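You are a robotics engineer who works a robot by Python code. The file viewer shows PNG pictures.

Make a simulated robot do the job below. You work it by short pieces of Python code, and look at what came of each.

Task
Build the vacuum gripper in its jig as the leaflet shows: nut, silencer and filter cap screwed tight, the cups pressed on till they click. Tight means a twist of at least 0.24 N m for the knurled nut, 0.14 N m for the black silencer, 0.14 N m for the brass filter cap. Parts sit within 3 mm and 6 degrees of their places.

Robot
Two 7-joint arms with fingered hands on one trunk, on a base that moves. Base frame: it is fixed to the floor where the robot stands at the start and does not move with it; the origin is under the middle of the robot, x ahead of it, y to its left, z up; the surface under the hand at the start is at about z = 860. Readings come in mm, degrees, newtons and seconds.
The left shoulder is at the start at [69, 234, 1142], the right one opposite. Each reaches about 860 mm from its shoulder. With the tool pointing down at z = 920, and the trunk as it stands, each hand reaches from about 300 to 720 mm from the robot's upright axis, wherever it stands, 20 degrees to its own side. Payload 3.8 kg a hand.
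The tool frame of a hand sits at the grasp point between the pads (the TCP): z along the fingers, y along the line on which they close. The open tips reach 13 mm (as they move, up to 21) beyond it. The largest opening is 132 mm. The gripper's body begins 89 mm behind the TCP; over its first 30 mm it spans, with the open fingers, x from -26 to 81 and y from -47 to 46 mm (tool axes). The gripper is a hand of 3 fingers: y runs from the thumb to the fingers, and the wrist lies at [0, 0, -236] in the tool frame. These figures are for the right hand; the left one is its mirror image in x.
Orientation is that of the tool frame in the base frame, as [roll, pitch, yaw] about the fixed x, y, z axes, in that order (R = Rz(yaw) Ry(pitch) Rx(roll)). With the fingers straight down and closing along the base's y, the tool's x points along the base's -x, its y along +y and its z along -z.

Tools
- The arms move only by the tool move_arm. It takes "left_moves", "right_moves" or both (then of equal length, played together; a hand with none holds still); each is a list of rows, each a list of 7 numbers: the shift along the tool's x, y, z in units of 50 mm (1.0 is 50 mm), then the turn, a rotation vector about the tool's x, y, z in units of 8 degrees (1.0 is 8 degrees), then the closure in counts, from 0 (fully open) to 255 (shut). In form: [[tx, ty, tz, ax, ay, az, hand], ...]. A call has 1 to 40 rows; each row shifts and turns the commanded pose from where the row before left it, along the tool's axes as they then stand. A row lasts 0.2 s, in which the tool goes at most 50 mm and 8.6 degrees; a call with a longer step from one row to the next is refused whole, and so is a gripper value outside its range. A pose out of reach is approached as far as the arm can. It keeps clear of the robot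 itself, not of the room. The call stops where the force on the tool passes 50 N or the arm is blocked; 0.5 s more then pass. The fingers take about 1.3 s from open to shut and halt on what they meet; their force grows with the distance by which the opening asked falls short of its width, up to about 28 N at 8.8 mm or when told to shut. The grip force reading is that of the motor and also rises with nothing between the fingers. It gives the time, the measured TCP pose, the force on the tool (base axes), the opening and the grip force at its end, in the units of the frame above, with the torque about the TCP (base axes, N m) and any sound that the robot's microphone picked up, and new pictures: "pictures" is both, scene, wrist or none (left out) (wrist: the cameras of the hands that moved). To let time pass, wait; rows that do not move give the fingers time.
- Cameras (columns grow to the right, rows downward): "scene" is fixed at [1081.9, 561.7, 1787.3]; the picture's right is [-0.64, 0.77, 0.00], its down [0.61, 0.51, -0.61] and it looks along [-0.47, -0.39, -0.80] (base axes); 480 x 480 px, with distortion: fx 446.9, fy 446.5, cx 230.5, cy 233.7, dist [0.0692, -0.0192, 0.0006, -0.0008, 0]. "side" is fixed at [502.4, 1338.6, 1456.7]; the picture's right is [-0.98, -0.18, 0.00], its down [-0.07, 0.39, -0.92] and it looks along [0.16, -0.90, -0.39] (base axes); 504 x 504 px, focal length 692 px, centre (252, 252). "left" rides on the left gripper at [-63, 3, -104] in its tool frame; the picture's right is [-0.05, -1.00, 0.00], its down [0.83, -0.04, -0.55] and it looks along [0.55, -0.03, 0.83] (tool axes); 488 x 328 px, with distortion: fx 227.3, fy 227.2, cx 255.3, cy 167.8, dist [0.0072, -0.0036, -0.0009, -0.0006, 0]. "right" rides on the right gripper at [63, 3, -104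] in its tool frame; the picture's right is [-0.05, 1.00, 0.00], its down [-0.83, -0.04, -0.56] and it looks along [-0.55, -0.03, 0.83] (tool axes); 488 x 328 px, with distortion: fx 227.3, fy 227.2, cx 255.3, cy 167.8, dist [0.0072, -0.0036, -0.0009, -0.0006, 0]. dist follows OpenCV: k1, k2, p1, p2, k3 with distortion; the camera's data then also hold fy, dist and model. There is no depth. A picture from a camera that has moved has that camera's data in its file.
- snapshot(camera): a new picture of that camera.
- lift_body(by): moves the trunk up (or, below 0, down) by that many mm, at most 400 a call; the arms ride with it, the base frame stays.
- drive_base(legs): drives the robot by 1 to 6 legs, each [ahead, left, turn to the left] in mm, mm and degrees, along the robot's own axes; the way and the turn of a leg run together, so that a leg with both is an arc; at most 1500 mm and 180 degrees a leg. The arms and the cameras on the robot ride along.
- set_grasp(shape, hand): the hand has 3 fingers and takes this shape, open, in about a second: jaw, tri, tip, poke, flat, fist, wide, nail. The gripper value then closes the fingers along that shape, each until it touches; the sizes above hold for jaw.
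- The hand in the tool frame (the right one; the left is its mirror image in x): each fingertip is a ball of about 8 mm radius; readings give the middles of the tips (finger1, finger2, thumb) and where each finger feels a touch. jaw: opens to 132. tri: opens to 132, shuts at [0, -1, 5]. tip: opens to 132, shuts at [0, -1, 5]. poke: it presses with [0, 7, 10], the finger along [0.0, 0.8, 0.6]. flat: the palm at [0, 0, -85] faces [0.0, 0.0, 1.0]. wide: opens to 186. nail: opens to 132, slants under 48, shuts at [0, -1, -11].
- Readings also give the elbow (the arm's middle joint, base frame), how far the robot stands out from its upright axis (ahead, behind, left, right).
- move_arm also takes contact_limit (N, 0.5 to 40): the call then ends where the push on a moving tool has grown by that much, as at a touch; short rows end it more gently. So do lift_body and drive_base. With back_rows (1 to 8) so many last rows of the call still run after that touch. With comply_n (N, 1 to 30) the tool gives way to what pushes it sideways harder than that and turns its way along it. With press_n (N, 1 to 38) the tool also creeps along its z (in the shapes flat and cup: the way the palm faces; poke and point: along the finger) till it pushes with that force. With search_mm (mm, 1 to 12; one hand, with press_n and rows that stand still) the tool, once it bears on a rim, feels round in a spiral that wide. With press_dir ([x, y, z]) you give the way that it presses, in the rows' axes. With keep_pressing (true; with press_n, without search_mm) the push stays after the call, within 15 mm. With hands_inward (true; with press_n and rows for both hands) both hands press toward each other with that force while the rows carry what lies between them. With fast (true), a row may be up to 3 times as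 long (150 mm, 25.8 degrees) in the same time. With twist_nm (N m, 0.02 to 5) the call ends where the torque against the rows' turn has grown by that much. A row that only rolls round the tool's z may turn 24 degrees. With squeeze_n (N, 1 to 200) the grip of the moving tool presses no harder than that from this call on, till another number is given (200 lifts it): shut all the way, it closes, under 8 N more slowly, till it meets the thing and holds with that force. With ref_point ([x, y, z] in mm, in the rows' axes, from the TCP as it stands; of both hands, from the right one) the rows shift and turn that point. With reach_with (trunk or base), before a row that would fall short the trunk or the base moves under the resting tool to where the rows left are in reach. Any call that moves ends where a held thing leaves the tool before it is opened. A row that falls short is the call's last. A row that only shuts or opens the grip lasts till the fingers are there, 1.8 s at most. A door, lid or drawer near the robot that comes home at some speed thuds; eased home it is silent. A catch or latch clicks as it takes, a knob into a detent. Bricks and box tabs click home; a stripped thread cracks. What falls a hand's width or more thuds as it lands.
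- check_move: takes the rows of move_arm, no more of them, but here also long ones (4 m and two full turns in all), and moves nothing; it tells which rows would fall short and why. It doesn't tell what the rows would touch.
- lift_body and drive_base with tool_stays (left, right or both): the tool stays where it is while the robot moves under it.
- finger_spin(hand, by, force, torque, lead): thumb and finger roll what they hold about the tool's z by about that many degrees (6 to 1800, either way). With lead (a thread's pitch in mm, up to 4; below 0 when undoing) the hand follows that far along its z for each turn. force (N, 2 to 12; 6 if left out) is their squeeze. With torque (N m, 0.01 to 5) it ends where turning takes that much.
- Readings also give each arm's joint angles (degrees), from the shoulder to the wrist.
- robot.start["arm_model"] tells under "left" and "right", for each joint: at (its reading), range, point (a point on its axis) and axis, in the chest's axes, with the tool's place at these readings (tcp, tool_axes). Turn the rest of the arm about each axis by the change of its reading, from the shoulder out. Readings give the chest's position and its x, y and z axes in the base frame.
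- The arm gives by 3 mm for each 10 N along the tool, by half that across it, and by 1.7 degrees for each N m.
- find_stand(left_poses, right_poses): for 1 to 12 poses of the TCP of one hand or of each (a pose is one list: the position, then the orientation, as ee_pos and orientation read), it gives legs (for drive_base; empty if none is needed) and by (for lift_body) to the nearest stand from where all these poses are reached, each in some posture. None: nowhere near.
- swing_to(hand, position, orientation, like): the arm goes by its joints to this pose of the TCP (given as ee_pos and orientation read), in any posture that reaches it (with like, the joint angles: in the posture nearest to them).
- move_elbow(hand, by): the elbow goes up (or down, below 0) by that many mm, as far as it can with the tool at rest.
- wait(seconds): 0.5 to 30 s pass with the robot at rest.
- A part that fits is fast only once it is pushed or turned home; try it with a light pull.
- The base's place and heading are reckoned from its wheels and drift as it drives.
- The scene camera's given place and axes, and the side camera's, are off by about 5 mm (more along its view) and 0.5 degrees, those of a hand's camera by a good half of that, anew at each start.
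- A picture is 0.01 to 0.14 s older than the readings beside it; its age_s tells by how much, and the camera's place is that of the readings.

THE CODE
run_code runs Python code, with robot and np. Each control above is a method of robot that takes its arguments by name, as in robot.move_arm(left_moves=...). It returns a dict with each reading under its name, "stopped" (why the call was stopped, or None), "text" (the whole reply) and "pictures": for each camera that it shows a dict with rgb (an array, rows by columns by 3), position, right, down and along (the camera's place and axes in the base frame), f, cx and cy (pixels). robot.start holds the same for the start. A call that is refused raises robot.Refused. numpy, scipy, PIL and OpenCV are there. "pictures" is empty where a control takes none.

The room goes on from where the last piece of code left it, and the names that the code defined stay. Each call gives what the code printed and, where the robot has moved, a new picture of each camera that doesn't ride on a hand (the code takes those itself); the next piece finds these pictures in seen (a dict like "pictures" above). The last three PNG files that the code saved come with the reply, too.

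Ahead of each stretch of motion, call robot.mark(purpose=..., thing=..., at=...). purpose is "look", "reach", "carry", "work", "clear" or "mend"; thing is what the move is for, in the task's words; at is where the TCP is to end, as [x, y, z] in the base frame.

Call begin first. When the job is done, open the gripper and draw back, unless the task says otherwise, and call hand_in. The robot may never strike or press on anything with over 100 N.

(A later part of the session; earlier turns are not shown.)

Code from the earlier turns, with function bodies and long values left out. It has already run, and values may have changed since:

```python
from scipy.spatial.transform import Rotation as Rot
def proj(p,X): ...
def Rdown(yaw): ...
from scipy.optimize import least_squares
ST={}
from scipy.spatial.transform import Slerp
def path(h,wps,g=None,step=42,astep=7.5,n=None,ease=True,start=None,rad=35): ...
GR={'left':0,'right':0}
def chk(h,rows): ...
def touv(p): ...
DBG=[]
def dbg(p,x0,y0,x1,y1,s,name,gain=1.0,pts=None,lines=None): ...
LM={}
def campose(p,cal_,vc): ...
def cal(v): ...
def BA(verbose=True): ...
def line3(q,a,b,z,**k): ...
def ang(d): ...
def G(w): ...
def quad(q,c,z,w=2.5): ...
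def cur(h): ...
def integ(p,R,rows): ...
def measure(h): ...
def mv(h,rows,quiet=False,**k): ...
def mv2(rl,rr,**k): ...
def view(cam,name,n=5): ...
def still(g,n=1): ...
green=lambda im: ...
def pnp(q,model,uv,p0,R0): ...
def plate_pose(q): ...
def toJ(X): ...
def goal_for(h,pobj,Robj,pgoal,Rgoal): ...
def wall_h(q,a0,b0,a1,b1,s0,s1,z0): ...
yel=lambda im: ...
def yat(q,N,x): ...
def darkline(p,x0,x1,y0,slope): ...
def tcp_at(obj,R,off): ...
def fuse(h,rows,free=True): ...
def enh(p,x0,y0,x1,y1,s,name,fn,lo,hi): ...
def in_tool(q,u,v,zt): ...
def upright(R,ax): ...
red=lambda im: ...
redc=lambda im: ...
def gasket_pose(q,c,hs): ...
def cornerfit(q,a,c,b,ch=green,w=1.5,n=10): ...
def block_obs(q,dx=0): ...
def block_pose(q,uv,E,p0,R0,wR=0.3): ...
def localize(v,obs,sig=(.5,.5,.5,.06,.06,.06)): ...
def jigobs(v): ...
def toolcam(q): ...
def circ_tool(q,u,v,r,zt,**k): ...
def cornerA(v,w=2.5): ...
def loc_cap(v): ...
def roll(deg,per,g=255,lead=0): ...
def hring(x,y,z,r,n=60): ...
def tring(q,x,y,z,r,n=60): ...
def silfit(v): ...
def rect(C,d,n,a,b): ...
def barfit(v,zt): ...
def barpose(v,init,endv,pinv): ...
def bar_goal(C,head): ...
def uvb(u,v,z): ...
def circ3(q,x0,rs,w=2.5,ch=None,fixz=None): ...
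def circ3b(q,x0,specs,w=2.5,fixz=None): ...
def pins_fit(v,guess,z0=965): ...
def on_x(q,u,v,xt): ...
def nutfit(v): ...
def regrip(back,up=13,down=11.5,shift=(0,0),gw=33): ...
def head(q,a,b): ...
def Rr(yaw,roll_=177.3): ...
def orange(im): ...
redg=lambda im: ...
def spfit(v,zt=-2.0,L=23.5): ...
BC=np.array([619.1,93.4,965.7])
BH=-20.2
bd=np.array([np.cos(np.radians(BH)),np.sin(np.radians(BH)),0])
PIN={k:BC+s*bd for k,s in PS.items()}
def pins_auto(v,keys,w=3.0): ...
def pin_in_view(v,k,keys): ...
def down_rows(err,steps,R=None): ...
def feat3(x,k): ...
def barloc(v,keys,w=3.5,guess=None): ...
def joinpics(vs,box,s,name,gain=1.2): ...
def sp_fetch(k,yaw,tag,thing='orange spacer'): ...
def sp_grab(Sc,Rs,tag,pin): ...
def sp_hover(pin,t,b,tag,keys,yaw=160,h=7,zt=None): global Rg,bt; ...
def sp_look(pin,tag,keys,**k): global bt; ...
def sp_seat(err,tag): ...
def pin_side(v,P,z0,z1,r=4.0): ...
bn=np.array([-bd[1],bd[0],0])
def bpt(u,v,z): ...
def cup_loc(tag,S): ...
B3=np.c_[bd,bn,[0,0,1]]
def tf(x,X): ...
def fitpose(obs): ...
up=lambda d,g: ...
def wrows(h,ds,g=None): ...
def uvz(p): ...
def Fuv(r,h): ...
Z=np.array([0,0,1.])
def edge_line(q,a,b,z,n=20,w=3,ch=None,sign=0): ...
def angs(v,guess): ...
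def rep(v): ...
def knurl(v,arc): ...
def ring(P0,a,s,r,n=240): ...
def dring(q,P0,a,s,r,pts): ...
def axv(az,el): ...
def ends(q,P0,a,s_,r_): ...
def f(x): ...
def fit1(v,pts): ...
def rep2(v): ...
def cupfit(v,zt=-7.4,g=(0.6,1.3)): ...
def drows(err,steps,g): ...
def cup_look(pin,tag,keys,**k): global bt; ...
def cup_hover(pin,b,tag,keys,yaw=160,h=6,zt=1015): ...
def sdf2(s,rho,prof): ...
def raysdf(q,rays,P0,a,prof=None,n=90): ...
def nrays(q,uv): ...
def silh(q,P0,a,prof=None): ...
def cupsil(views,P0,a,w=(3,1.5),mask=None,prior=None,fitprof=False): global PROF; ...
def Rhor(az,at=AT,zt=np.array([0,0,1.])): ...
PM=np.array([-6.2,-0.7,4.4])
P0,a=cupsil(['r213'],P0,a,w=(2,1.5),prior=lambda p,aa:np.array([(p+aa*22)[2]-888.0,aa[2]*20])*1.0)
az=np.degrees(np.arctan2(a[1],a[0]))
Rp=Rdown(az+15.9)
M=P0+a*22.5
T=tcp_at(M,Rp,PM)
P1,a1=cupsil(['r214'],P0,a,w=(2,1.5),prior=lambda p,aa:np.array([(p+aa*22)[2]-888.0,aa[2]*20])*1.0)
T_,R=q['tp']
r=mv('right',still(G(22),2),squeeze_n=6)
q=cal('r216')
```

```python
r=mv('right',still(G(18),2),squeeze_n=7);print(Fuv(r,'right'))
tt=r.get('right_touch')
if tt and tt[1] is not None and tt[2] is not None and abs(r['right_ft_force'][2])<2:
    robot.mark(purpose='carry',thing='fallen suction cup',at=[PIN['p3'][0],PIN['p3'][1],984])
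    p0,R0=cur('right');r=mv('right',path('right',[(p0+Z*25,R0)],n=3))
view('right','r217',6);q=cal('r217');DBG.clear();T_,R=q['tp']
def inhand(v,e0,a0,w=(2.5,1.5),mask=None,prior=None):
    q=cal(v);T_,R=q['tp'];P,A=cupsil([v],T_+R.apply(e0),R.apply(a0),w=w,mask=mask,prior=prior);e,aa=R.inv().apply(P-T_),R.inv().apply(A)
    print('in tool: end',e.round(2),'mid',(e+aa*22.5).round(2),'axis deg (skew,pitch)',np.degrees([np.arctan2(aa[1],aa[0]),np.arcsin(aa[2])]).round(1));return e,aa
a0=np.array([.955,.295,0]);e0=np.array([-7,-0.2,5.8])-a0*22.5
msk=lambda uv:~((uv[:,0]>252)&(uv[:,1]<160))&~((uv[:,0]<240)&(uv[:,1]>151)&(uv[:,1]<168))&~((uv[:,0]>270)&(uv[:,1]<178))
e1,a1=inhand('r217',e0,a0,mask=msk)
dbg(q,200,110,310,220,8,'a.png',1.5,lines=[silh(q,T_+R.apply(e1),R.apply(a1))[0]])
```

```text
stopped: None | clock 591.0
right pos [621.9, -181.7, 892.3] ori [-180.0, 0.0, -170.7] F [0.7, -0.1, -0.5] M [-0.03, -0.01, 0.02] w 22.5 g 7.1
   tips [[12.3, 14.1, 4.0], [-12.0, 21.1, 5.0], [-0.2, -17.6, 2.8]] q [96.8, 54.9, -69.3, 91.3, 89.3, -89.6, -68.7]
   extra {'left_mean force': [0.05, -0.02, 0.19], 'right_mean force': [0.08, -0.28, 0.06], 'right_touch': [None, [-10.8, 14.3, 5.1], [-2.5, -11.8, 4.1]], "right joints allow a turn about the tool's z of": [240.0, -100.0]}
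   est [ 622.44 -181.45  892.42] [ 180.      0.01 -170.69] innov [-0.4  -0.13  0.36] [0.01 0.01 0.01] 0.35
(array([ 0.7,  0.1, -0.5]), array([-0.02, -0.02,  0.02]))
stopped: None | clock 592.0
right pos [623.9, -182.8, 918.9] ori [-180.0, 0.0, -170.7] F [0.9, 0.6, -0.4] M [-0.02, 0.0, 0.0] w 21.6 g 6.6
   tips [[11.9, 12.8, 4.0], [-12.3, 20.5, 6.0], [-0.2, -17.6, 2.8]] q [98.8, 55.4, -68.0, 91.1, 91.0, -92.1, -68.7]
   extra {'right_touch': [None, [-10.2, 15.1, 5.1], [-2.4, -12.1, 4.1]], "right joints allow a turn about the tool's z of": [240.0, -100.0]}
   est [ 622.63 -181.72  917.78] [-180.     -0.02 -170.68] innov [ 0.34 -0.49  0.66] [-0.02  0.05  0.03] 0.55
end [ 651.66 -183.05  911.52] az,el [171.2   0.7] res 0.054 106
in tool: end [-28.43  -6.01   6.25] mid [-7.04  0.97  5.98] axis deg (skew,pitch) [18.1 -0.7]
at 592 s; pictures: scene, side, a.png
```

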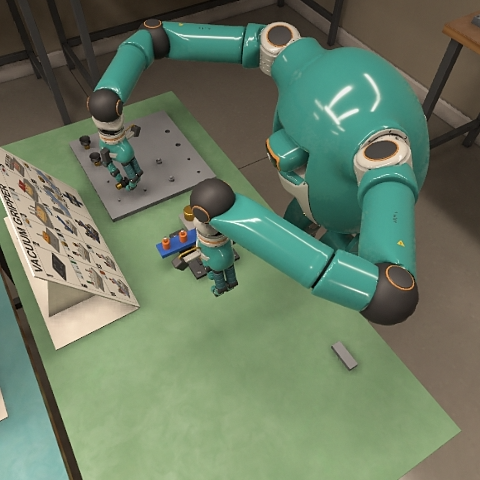

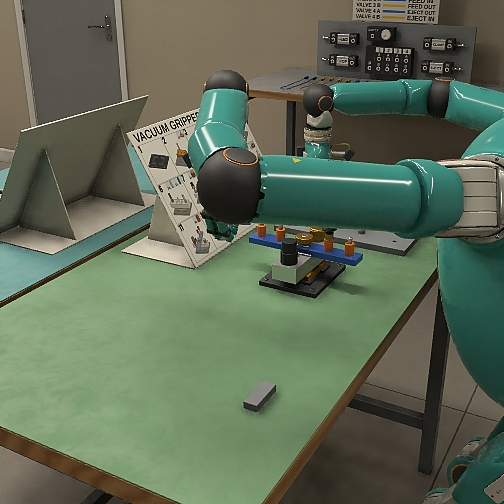

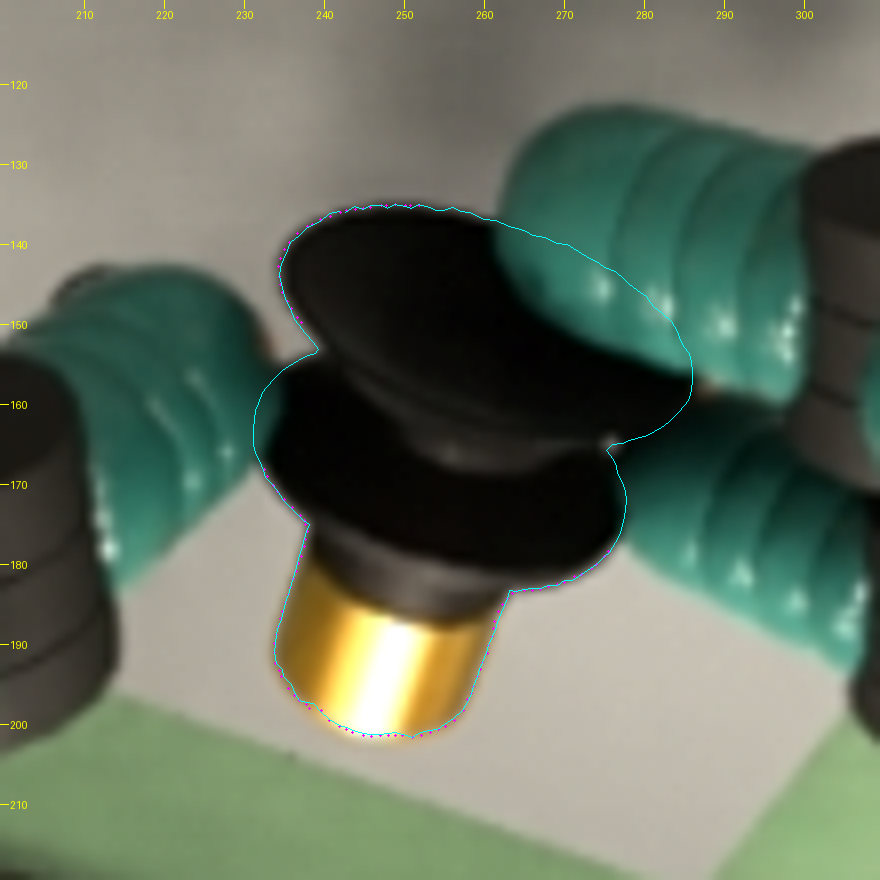

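```python
cam_t=q['tp'][1].inv().apply(q['position']-q['tp'][0]);print(cam_t)
SC=0.984;eb=cam_t+SC*(e1-cam_t);print(eb)
R1=Rhor(66,a1);Pp=PIN['p3']+[-0.4,0.5,0];T1=tcp_at(Pp+Z*9,R1,eb)
p0,R0=cur('right');sl=Slerp([0,1],Rot.concatenate([R0,R1]));h=R1.apply([0,0,1])
rw=path('right',[(p0+[3,25,65],sl(0.2)),(T1+Z*25-h*45,R1),(T1+Z*14,R1),(T1,R1)],rad=20,step=36)
if chk('right',rw):
    mv('right',rw);print(ST['right_elbow'])
    view('right','r218',8);DBG.clear();q=cal('r218');T_,R=q['tp']
    dbg(q,0,0,488,328,2,'a.png',1.2,pts=[proj(q,PIN[k])[0] for k in PIN],lines=[silh(q,T_+R.apply(e1),R.apply(a1))[0]])
    dbg(q,190,110,310,260,7,'b.png',1.3,pts=[proj(q,PIN[k])[0] for k in PIN],lines=[silh(q,T_+R.apply(e1),R.apply(a1))[0]])
```

```text
[  65.15    3.91 -105.8 ]
[-26.93  -5.85   4.46]
20 rows: every row is in reach
right fingertips at the last pose, as now bent (base frame): [[673.0, 73.0, 1017.0], [688.0, 69.0, 996.0], [648.0, 83.0, 995.0]]
stopped: None | clock 596.5
right pos [663.1, 73.5, 1002.2] ori [93.1, -71.8, 153.2] F [0.2, -1.1, 0.0] M [-0.02, 0.01, -0.04] w 21.1 g 6.0
   tips [[11.3, 12.3, 3.2], [-12.0, 19.8, 4.7], [0.3, -20.7, 3.8]] q [65.4, 44.1, -46.9, 102.4, 136.3, -33.3, -0.1]
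   extra {'right_touch': [None, [-10.0, 14.3, 4.9], [-2.4, -13.1, 4.5]], "right joints allow a turn about the tool's z of": [190.0, -190.0]}
   est [ 663.08   74.14 1001.68] [ 92.94 -71.72 153.36] innov [ 0.1   0.81 -0.55] [-0.33 -0.07  0.16] 0.9
[308.2, -289.9, 969.7]
at 596 s; pictures: scene, side, a.png, b.png
```

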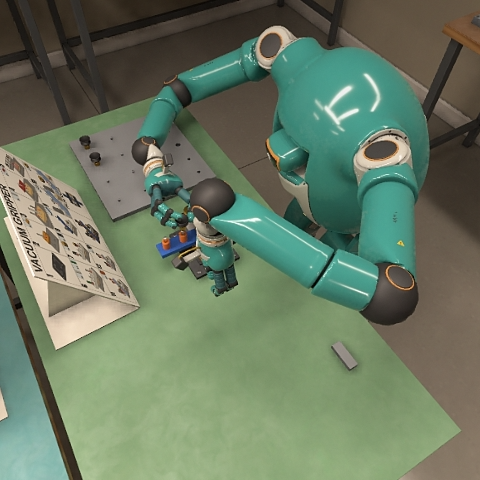

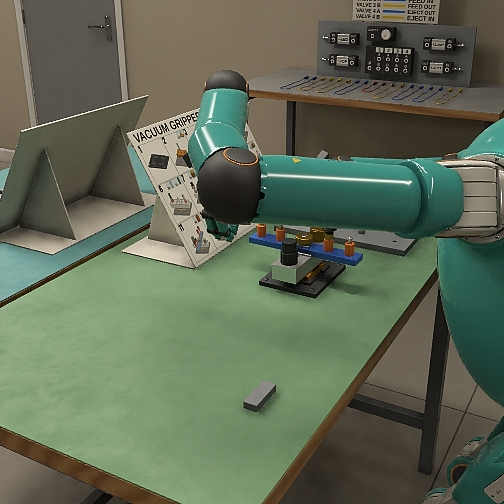

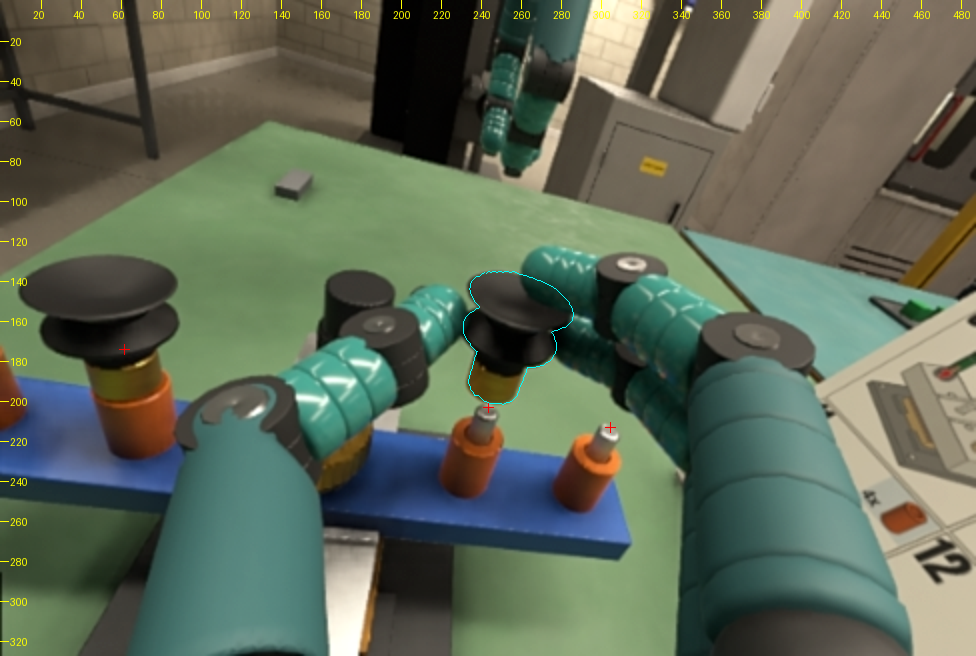

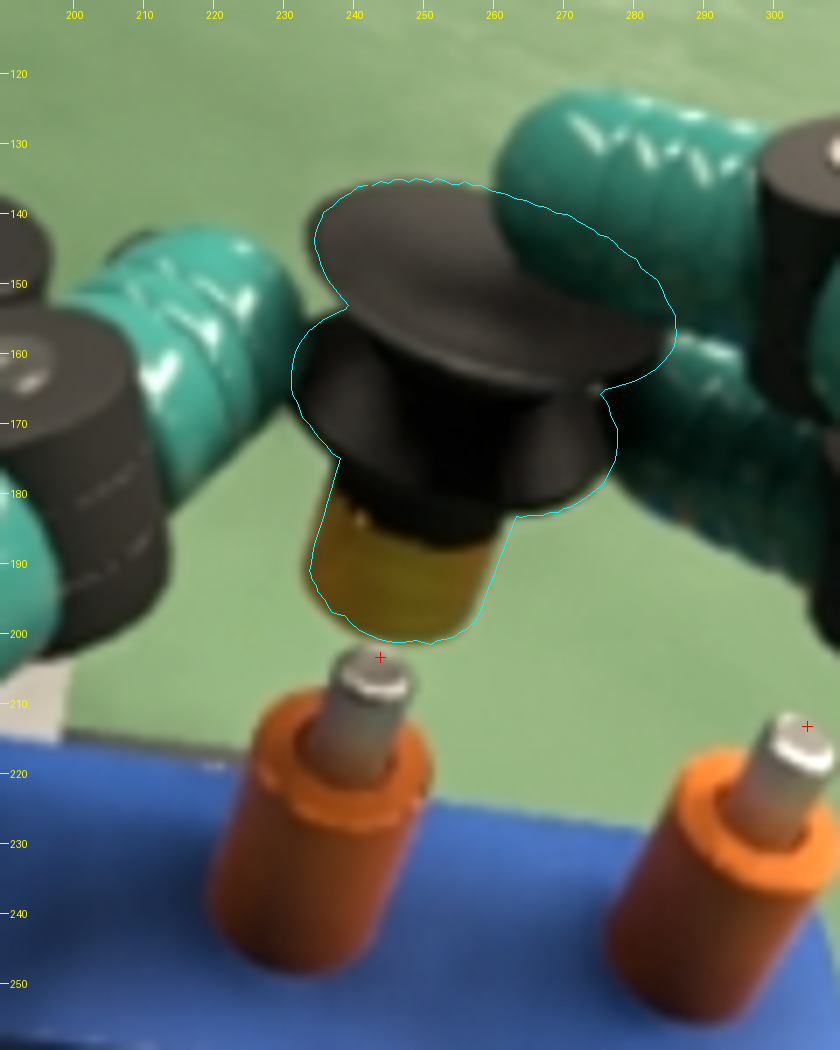

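```python
DBG.clear()
e2,a2=inhand('r218',e1,a1,mask=msk)
print('held cup axis in world',R.apply(a2).round(3))
Pc,Ac=cupsil(['r218'],PIN['p2']+[-.5,.5,-12],np.array([0,0,1.]),w=(3,1.5,1.2),mask=lambda uv:uv[:,1]<186,prior=lambda p,aa:aa[:2]*10)
print(uvz(Pc),'range',np.linalg.norm(Pc+Ac*20-q['position']))
dbg(q,0,115,110,240,8,'a.png',1.5,lines=[silh(q,Pc,Ac)[0]])
dbg(q,210,190,320,285,10,'b.png',1.3)
```

```text
end [667.77  78.43 972.5 ] az,el [111.5  89.7] res 0.051 104
in tool: end [-28.42  -6.68   6.29] mid [-7.03  0.3   6.  ] axis deg (skew,pitch) [18.1 -0.7]
held cup axis in world [-0.  0.  1.]
end [569.   113.59 951.87] az,el [-58.4  89.6] res 0.046 182
[-54.    1.6 951.9] range 163.58137558000988
at 596 s; pictures: a.png, b.png
```

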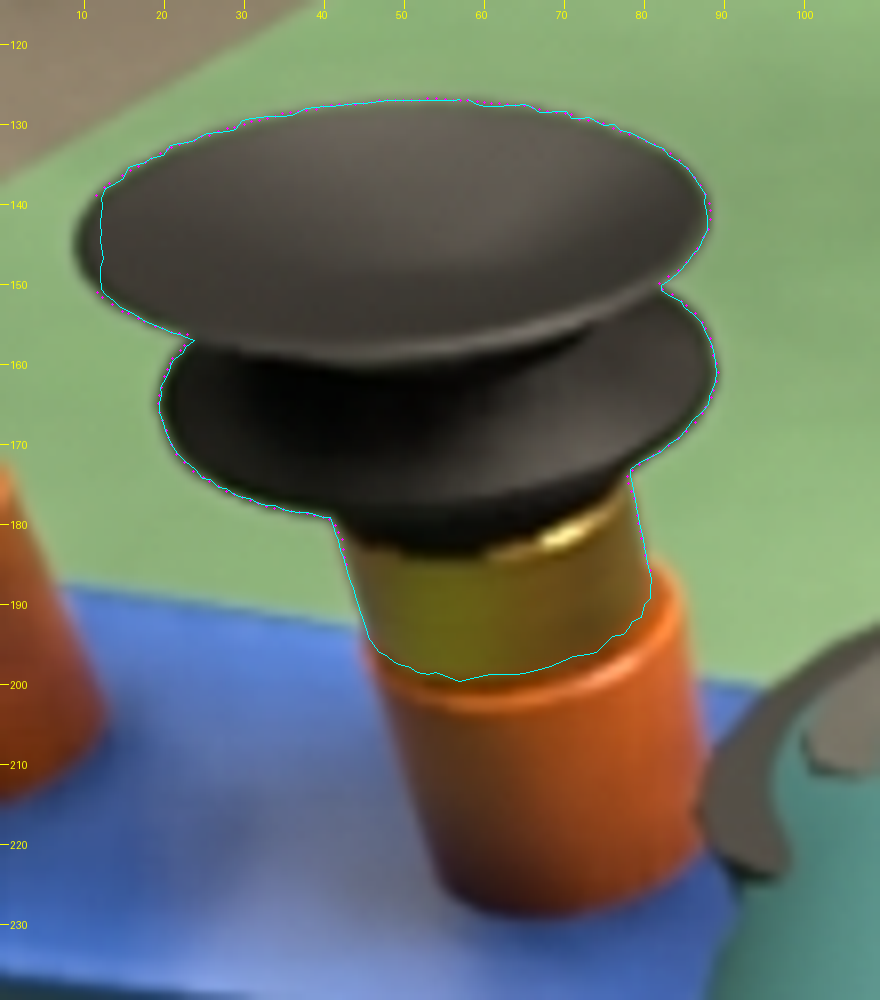

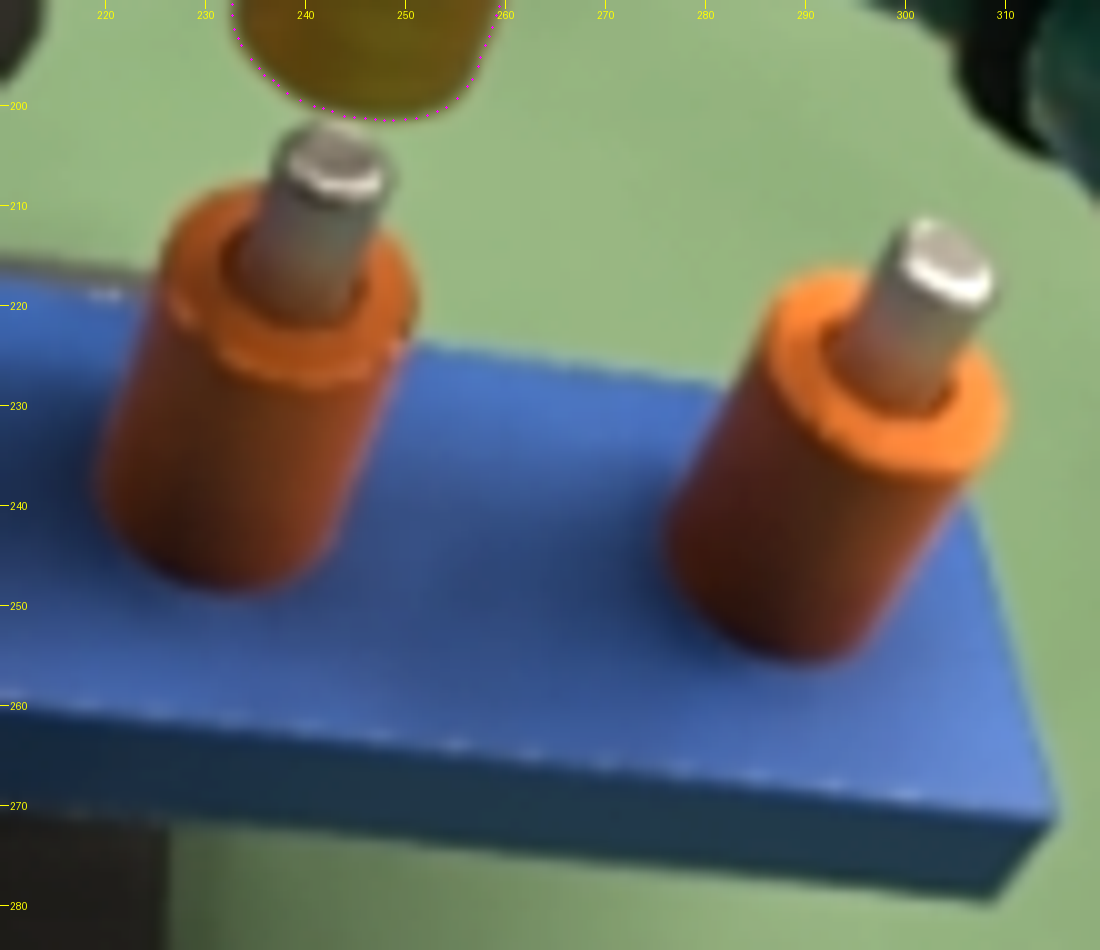

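```python
def barfit_side(q,pu,Pc,Ac):
    ef=edge_line(q,(254,224),(280,228),930.2,w=2);ef2=edge_line(q,(14,188.5),(42,192.8),930.2,w=2)
    eb_=edge_line(q,(232,271.8),(305,279.5),918.2,w=2.5);eb2=edge_line(q,(5,247),(70,253.5),918.2,w=4)
    h1=np.degrees(np.arctan2(ef[0][1]-ef2[0][1],ef[0][0]-ef2[0][0]));h2=np.degrees(np.arctan2(eb_[0][1]-eb2[0][1],eb_[0][0]-eb2[0][0]));print('edges',ef,ef2,eb_,eb2,h1,h2)
    o=np.array(q['position'])
    def f(x):
        c=o+x[4]*(Pc+Ac*12-o)
        return np.r_[np.concatenate([(proj(q,feat3(x,k))[0]-pu[k])/.25 for k in pu]),(c-feat3(x,'p2'))[:2]/.25,(x[3]-BH-(h1+h2)/2)/.25]
    s=least_squares(f,np.r_[BC,BH,0.985]);print(s.x.round(3),s.fun.round(1),'seated end z',(o+s.x[4]*(Pc-o))[2].round(2));return s.x
x=barfit_side(q,dict(p3=(243.0,204.8),p4=(304.0,214.7)),Pc,Ac)
P=feat3(x,'p3');print('pin',uvz(P))
for k in(x[4],0.984,1.0):
    E=T_+R.apply(cam_t+k*(e2-cam_t));print(round(k,3),'end',uvz(E),'err',(B3.T@(P-E)).round(2))
```

```text
edges (array([ 80.3,  15.7, 930.2]), np.float64(0.48057781074950157)) (array([-86.9,  16.9, 930.2]), np.float64(-0.42729126633935977)) (array([ 81.9, -19.4, 918.2]), np.float64(-0.34769703297145327)) (array([-62.1, -18.6, 918.2]), np.float64(-0.13461672923989454)) -0.41120666826735236 -0.3183066114513648
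[618.33  92.99 965.17 -20.38   0.98] [-0.8 -0.1  0.6  0.1 -0.4 -0.1  0.7] seated end z 954.15
pin [ 51.1  -0.8 965.2]
0.98 end [ 50.3   0.6 974.4] err [ 0.8 -1.4 -9.2]
0.984 end [ 50.4   1.  974. ] err [ 0.69 -1.82 -8.83]
1.0 end [ 50.8   2.8 972.5] err [ 0.27 -3.57 -7.33]
at 596 s; pictures: none, as the robot has not moved
```

```python
SC=0.981
mv('right',drows(bd*0.75-bn*1.5,[3,3.2],GR['right'])+still(GR['right'],1))
view('right','r219',8);DBG.clear();q=cal('r219');T_,R=q['tp']
msk2=lambda uv:msk(uv)&~((uv[:,1]>196)&(uv[:,0]>237)&(uv[:,0]<253))
e2,a2=inhand('r219',e2,a2,mask=msk2)
Pc,Ac=cupsil(['r219'],Pc,Ac,w=(3,1.5,1.2),mask=lambda uv:(uv[:,1]<180)&(uv[:,0]>12),prior=lambda p,aa:aa[:2]*10)
dbg(q,210,180,320,275,10,'b.png',1.3,pts=[proj(q,feat3(x,k))[0] for k in('p3','p4')],lines=[silh(q,T_+R.apply(e2),R.apply(a2))[0]])
print([proj(q,feat3(x,k))[0] for k in('p3','p4')])
```

```text
stopped: None | clock 597.2
right pos [663.9, 72.5, 995.0] ori [93.2, -71.7, 153.0] F [0.2, 0.7, 0.2] M [-0.02, 0.01, 0.0] w 21.1 g 6.0
   tips [[11.3, 12.3, 3.2], [-12.0, 19.8, 4.7], [0.3, -20.7, 3.8]] q [64.5, 43.8, -46.6, 101.8, 136.3, -34.0, -1.0]
   extra {'right_touch': [None, [-10.4, 13.9, 4.8], [-2.4, -13.4, 4.5]], "right joints allow a turn about the tool's z of": [190.0, -190.0]}
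   est [662.97  72.59 995.09] [ 93.08 -71.69 153.17] innov [-0.54  0.21 -0.7 ] [-0.1  -0.02 -0.09] 0.55
end [667.75  76.94 965.86] az,el [124.1  89.6] res 0.059 89
in tool: end [-28.47  -6.67   6.41] mid [-7.07  0.28  6.11] axis deg (skew,pitch) [18.  -0.8]
end [569.07 113.59 952.  ] az,el [140.6  89.9] res 0.046 190
[array([244.59, 195.66]), array([306.8 , 206.27])]
at 597 s; pictures: scene, side, b.png
```

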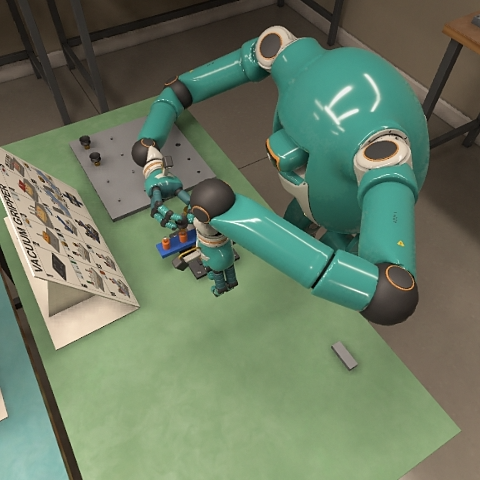

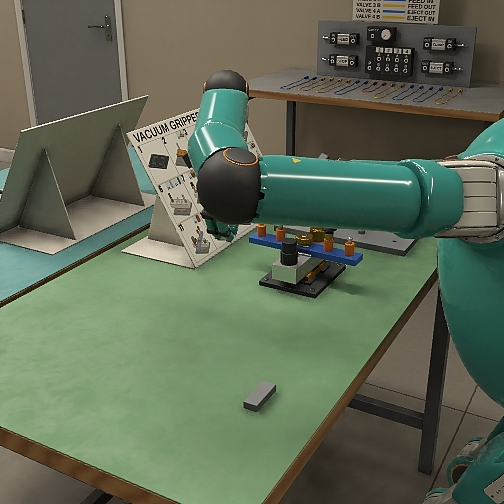

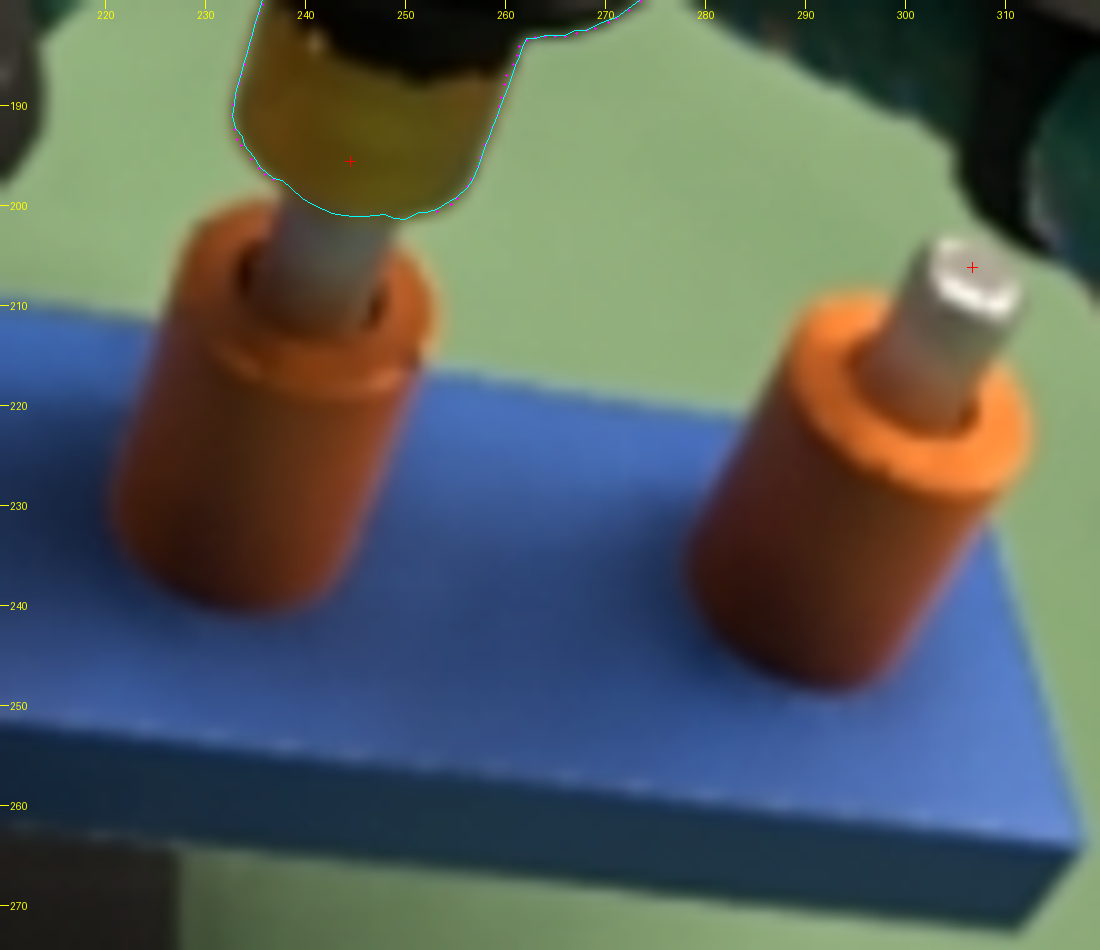

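```python
E=T_+R.apply(cam_t+SC*(e2-cam_t));err=P-E;print((B3.T@err).round(2))
eb=cam_t+SC*(e2-cam_t)
r=mv('right',drows(err,[1.0,1.2,1,1,1.2,1.5,1.5],GR['right']),contact_limit=2)
T_,R=cur('right');print(Fuv(r,'right'),'sleeve z',(T_+R.apply(eb))[2])
view('right','r220',6);DBG.clear();q=cal('r220')
dbg(q,200,120,320,240,8,'b.png',1.3,pts=[proj(q,feat3(x,k))[0] for k in('p3','p4')],lines=[silh(q,T_+R.apply(e2),R.apply(a2))[0]])
```

```text
[ 0.28 -0.09 -2.48]
stopped: None | clock 599.1
right pos [663.5, 71.4, 986.1] ori [93.2, -71.7, 153.0] F [0.0, -0.3, -1.0] M [0.03, -0.02, -0.01] w 21.1 g 5.7
   tips [[11.3, 12.3, 3.2], [-12.0, 19.8, 4.7], [0.3, -20.7, 3.8]] q [63.8, 43.2, -47.1, 100.7, 137.1, -34.4, -3.0]
   extra {'right_touch': [None, [-10.2, 14.3, 5.3], [-2.1, -12.5, 4.9]], "right joints allow a turn about the tool's z of": [190.0, -190.0]}
   est [663.29  72.31 986.36] [ 93.12 -71.69 153.11] innov [ 0.16 -0.16 -0.61] [-0.02  0.01 -0.04] 0.55
(array([ 0.1, -0.3, -1. ]), array([ 0.04, -0.01, -0.01])) sleeve z 958.9128125553541
at 599 s; pictures: scene, side, b.png
```

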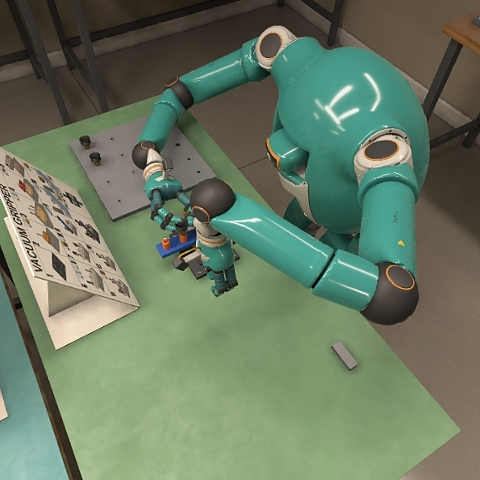

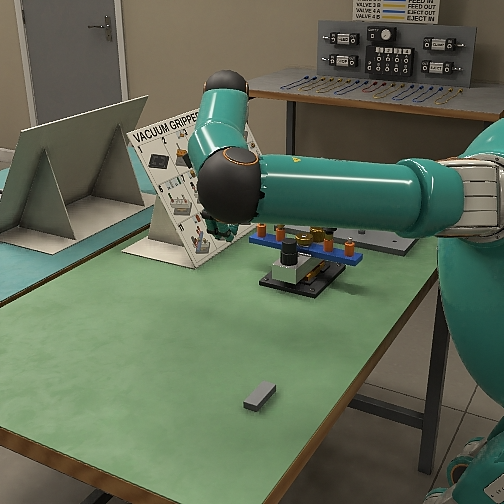

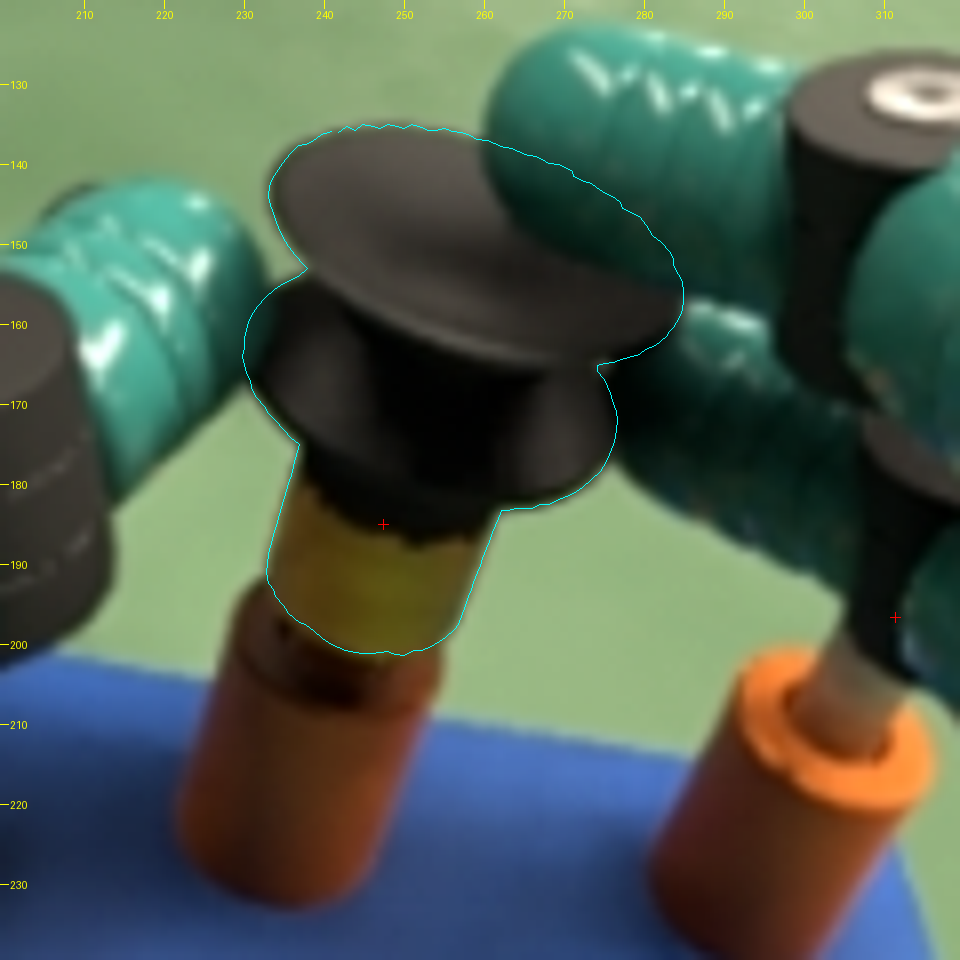

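```python
robot.mark(purpose='work',thing='suction cup: press on till it clicks',at=list(cur('right')[0]-Z*6))
for i,st in enumerate([[1.2,1.2],[1.0],[0.8],[0.8],[0.8],[0.8],[0.8],[0.8]]):
    r=mv('right',drows([0,0],st,GR['right']),quiet=True)
    T_,R=cur('right');print(Fuv(r,'right')[0],'sleeve z',round((T_+R.apply(eb))[2],1),r.get('heard'),r['stopped'])
    if r.get('heard') or r['right_ft_force'][2]>7: break
view('right','r221',6);DBG.clear();q=cal('r221')
dbg(q,200,120,320,240,8,'b.png',1.3,lines=[silh(q,T_+R.apply(e2),R.apply(a2))[0]])
```

```text
[-1.1 -0.2 -0.5] sleeve z 956.7 None None
[0.  0.5 0. ] sleeve z 955.8 None None
[ 0.5 -0.2  0.2] sleeve z 955.2 None None
[-1.   0.5  1.1] sleeve z 954.5 None None
[ 0.2 -0.9  0.7] sleeve z 953.9 None None
[0.5 0.7 2.8] sleeve z 953.3 snap None
at 602 s; pictures: scene, side, b.png
```

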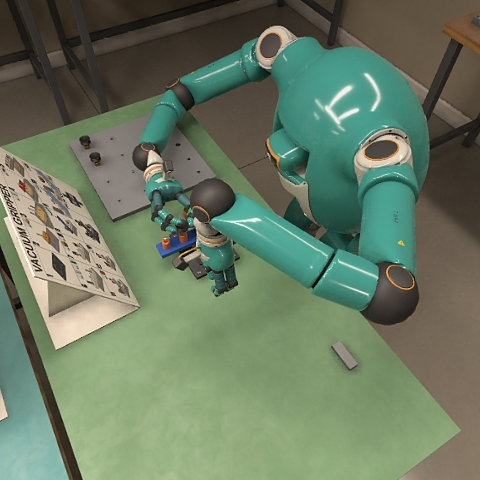

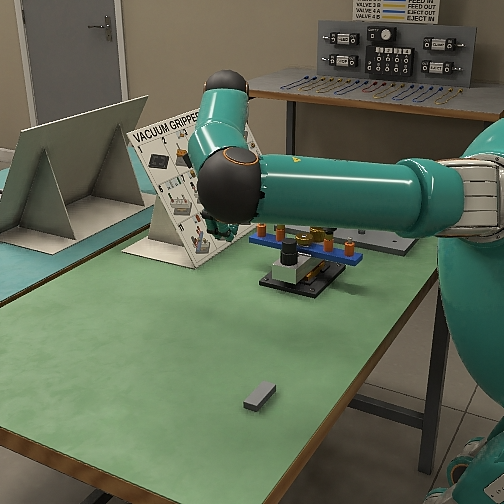

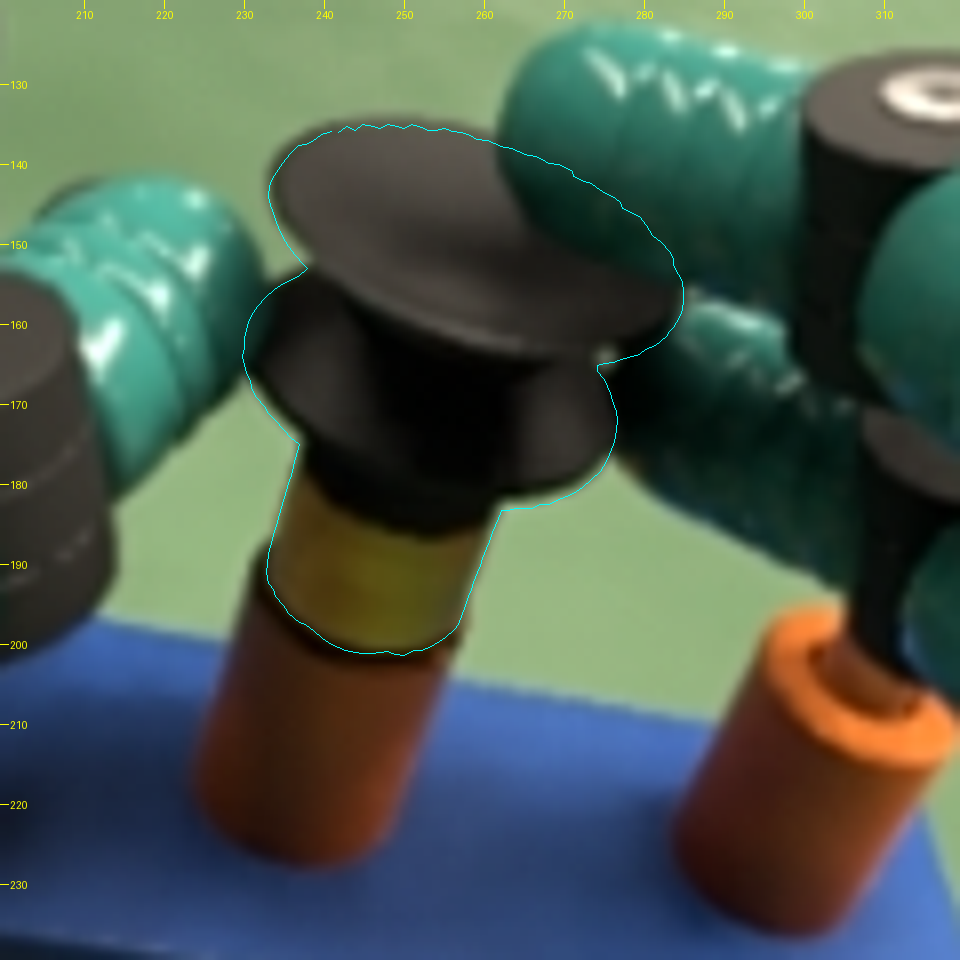

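```python
robot.mark(purpose='work',thing='suction cup: light pull to check',at=list(cur('right')[0]+Z*2))
r=mv('right',drows([0,0],[-1.4,-1.1,-0.8,-0.6],GR['right'])+still(GR['right'],3))
print(Fuv(r,'right'))
view('right','r222',4);DBG.clear();q=cal('r222');T_,R=q['tp']
dbg(q,200,120,320,240,8,'b.png',1.3,lines=[silh(q,T_+R.apply(e2),R.apply(a2))[0]])
```

```text
stopped: None | clock 603.6
right pos [664.1, 71.5, 983.2] ori [93.6, -71.7, 152.8] F [0.3, 0.4, -5.9] M [0.01, 0.04, 0.01] w 21.0 g 5.7
   tips [[12.1, 13.5, 3.7], [-11.8, 20.5, 4.9], [0.3, -20.7, 3.8]] q [63.4, 42.9, -47.0, 100.5, 136.8, -34.7, -3.3]
   extra {'left_mean force': [0.06, -0.14, 0.02], 'right_mean force': [0.4, 0.15, -4.28], 'right_touch': [None, [-10.3, 14.2, 5.4], [-1.4, -13.6, 3.9]], "right joints allow a turn about the tool's z of": [190.0, -190.0]}
   est [663.68  71.79 983.56] [ 93.52 -71.68 152.73] innov [ 0.24 -0.65 -1.92] [-0.12  0.17  0.12] 0.55
(array([ 0.1,  0.5, -5.9]), array([-0.  ,  0.04,  0.01]))
at 604 s; pictures: scene, side, b.png
```

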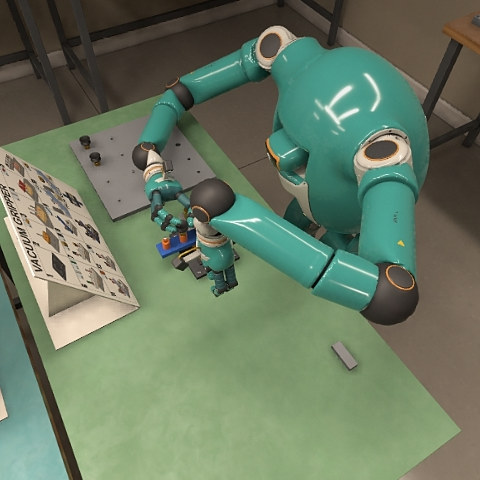

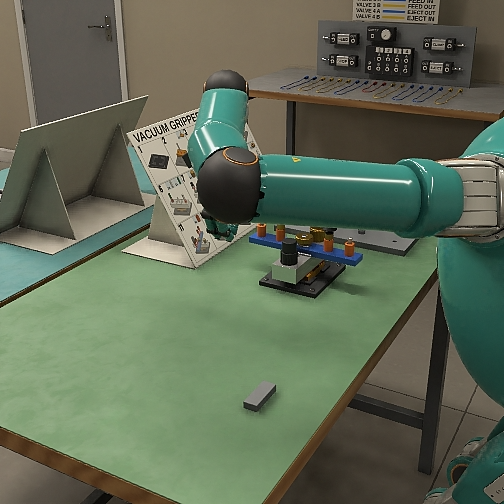

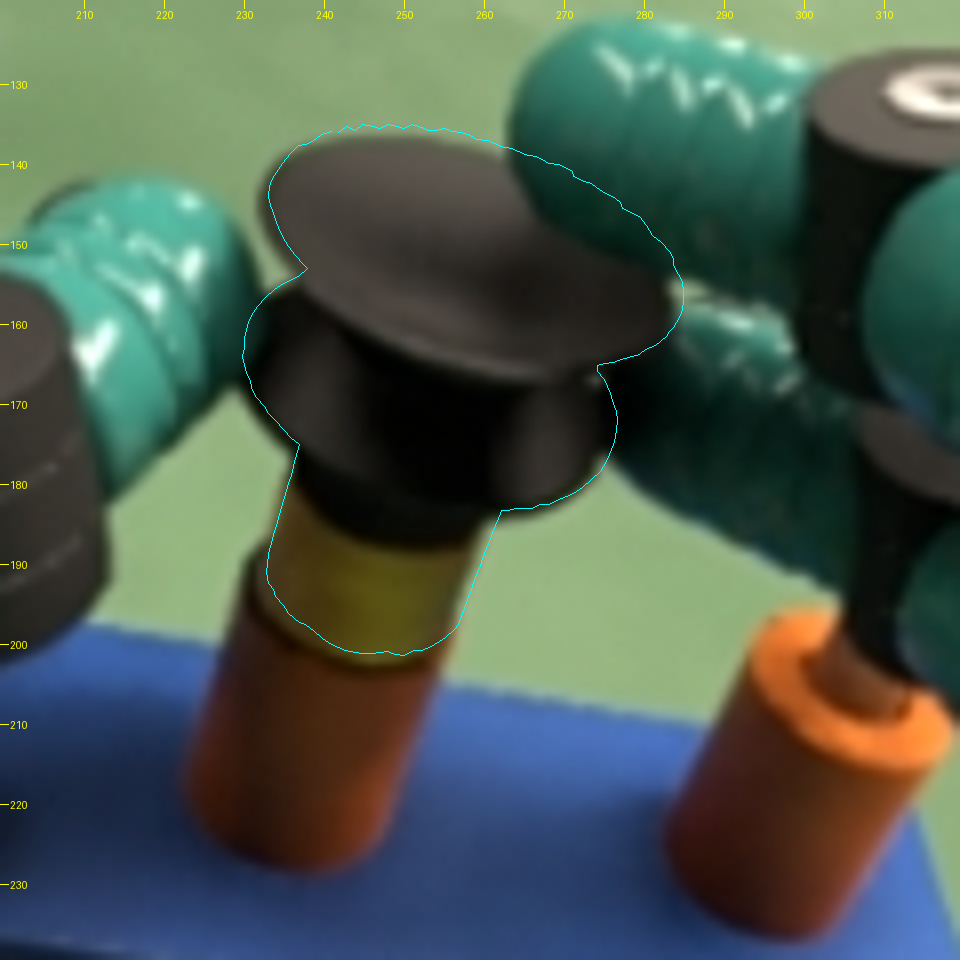

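```python
p0,R0=cur('right')
robot.mark(purpose='clear',thing='suction cup',at=[p0[0],p0[1],1025])
mv('right',drows([0,0],[2.0],GR['right'])+drows([0,0],[0.3],G(35)),quiet=True)
S=LM['cup3']+[-1,-0.5,0];Rs=Rdown(158);T=tcp_at([S[0],S[1],895.9],Rs,[0,1.1,5])
robot.mark(purpose='reach',thing='suction cup',at=list(T))
p0,R0=cur('right');sl=Slerp([0,1],Rot.concatenate([R0,Rs]));h=R0.apply([0,0,1])
rw=path('right',[(p0+Z*38-h*12,R0),([*(p0+(T-p0)*0.8)[:2],985],Rs),([T[0],T[1],960],Rs),(T+Z*28,Rs)],g=G(40),rad=18,step=40)
if chk('right',rw):
    mv('right',rw);print(ST['right_elbow'])
    view('right','r223',6);DBG.clear();C=cup_loc('r223',S);dbg(cal('r223'),170,60,350,240,5,'a.png',1.3)
    view('side','d228',6);dbg(cal('d228'),240,195,390,310,7,'b.png',1.3)
```

```text
20 rows: every row is in reach
right fingertips at the last pose, as now bent (base frame): [[603.0, -299.0, 922.0], [626.0, -307.0, 922.0], [595.0, -352.0, 923.0]]
stopped: None | clock 609.5
right pos [605.6, -327.5, 925.2] ori [179.6, -0.3, 158.0] F [0.1, 0.3, 0.3] M [-0.02, 0.01, 0.0] w 39.9 g 0.0
   tips [[12.3, 28.5, 5.6], [-11.6, 29.1, 4.6], [0.5, -29.1, 3.6]] q [94.8, 63.8, -64.5, 76.0, 91.0, -93.5, -61.3]
   extra {"right joints allow a turn about the tool's z of": [230.0, -110.0]}
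   est [ 605.63 -326.92  925.1 ] [179.58  -0.34 157.98] innov [-0.48  0.03 -3.8 ] [ 0.52  0.15 -0.02] 1.0
[309.2, -329.7, 1143.5]
cup [ 606.64 -326.17  908.3 ] 14.82 0.09
at 609 s; pictures: scene, side, a.png, b.png
```

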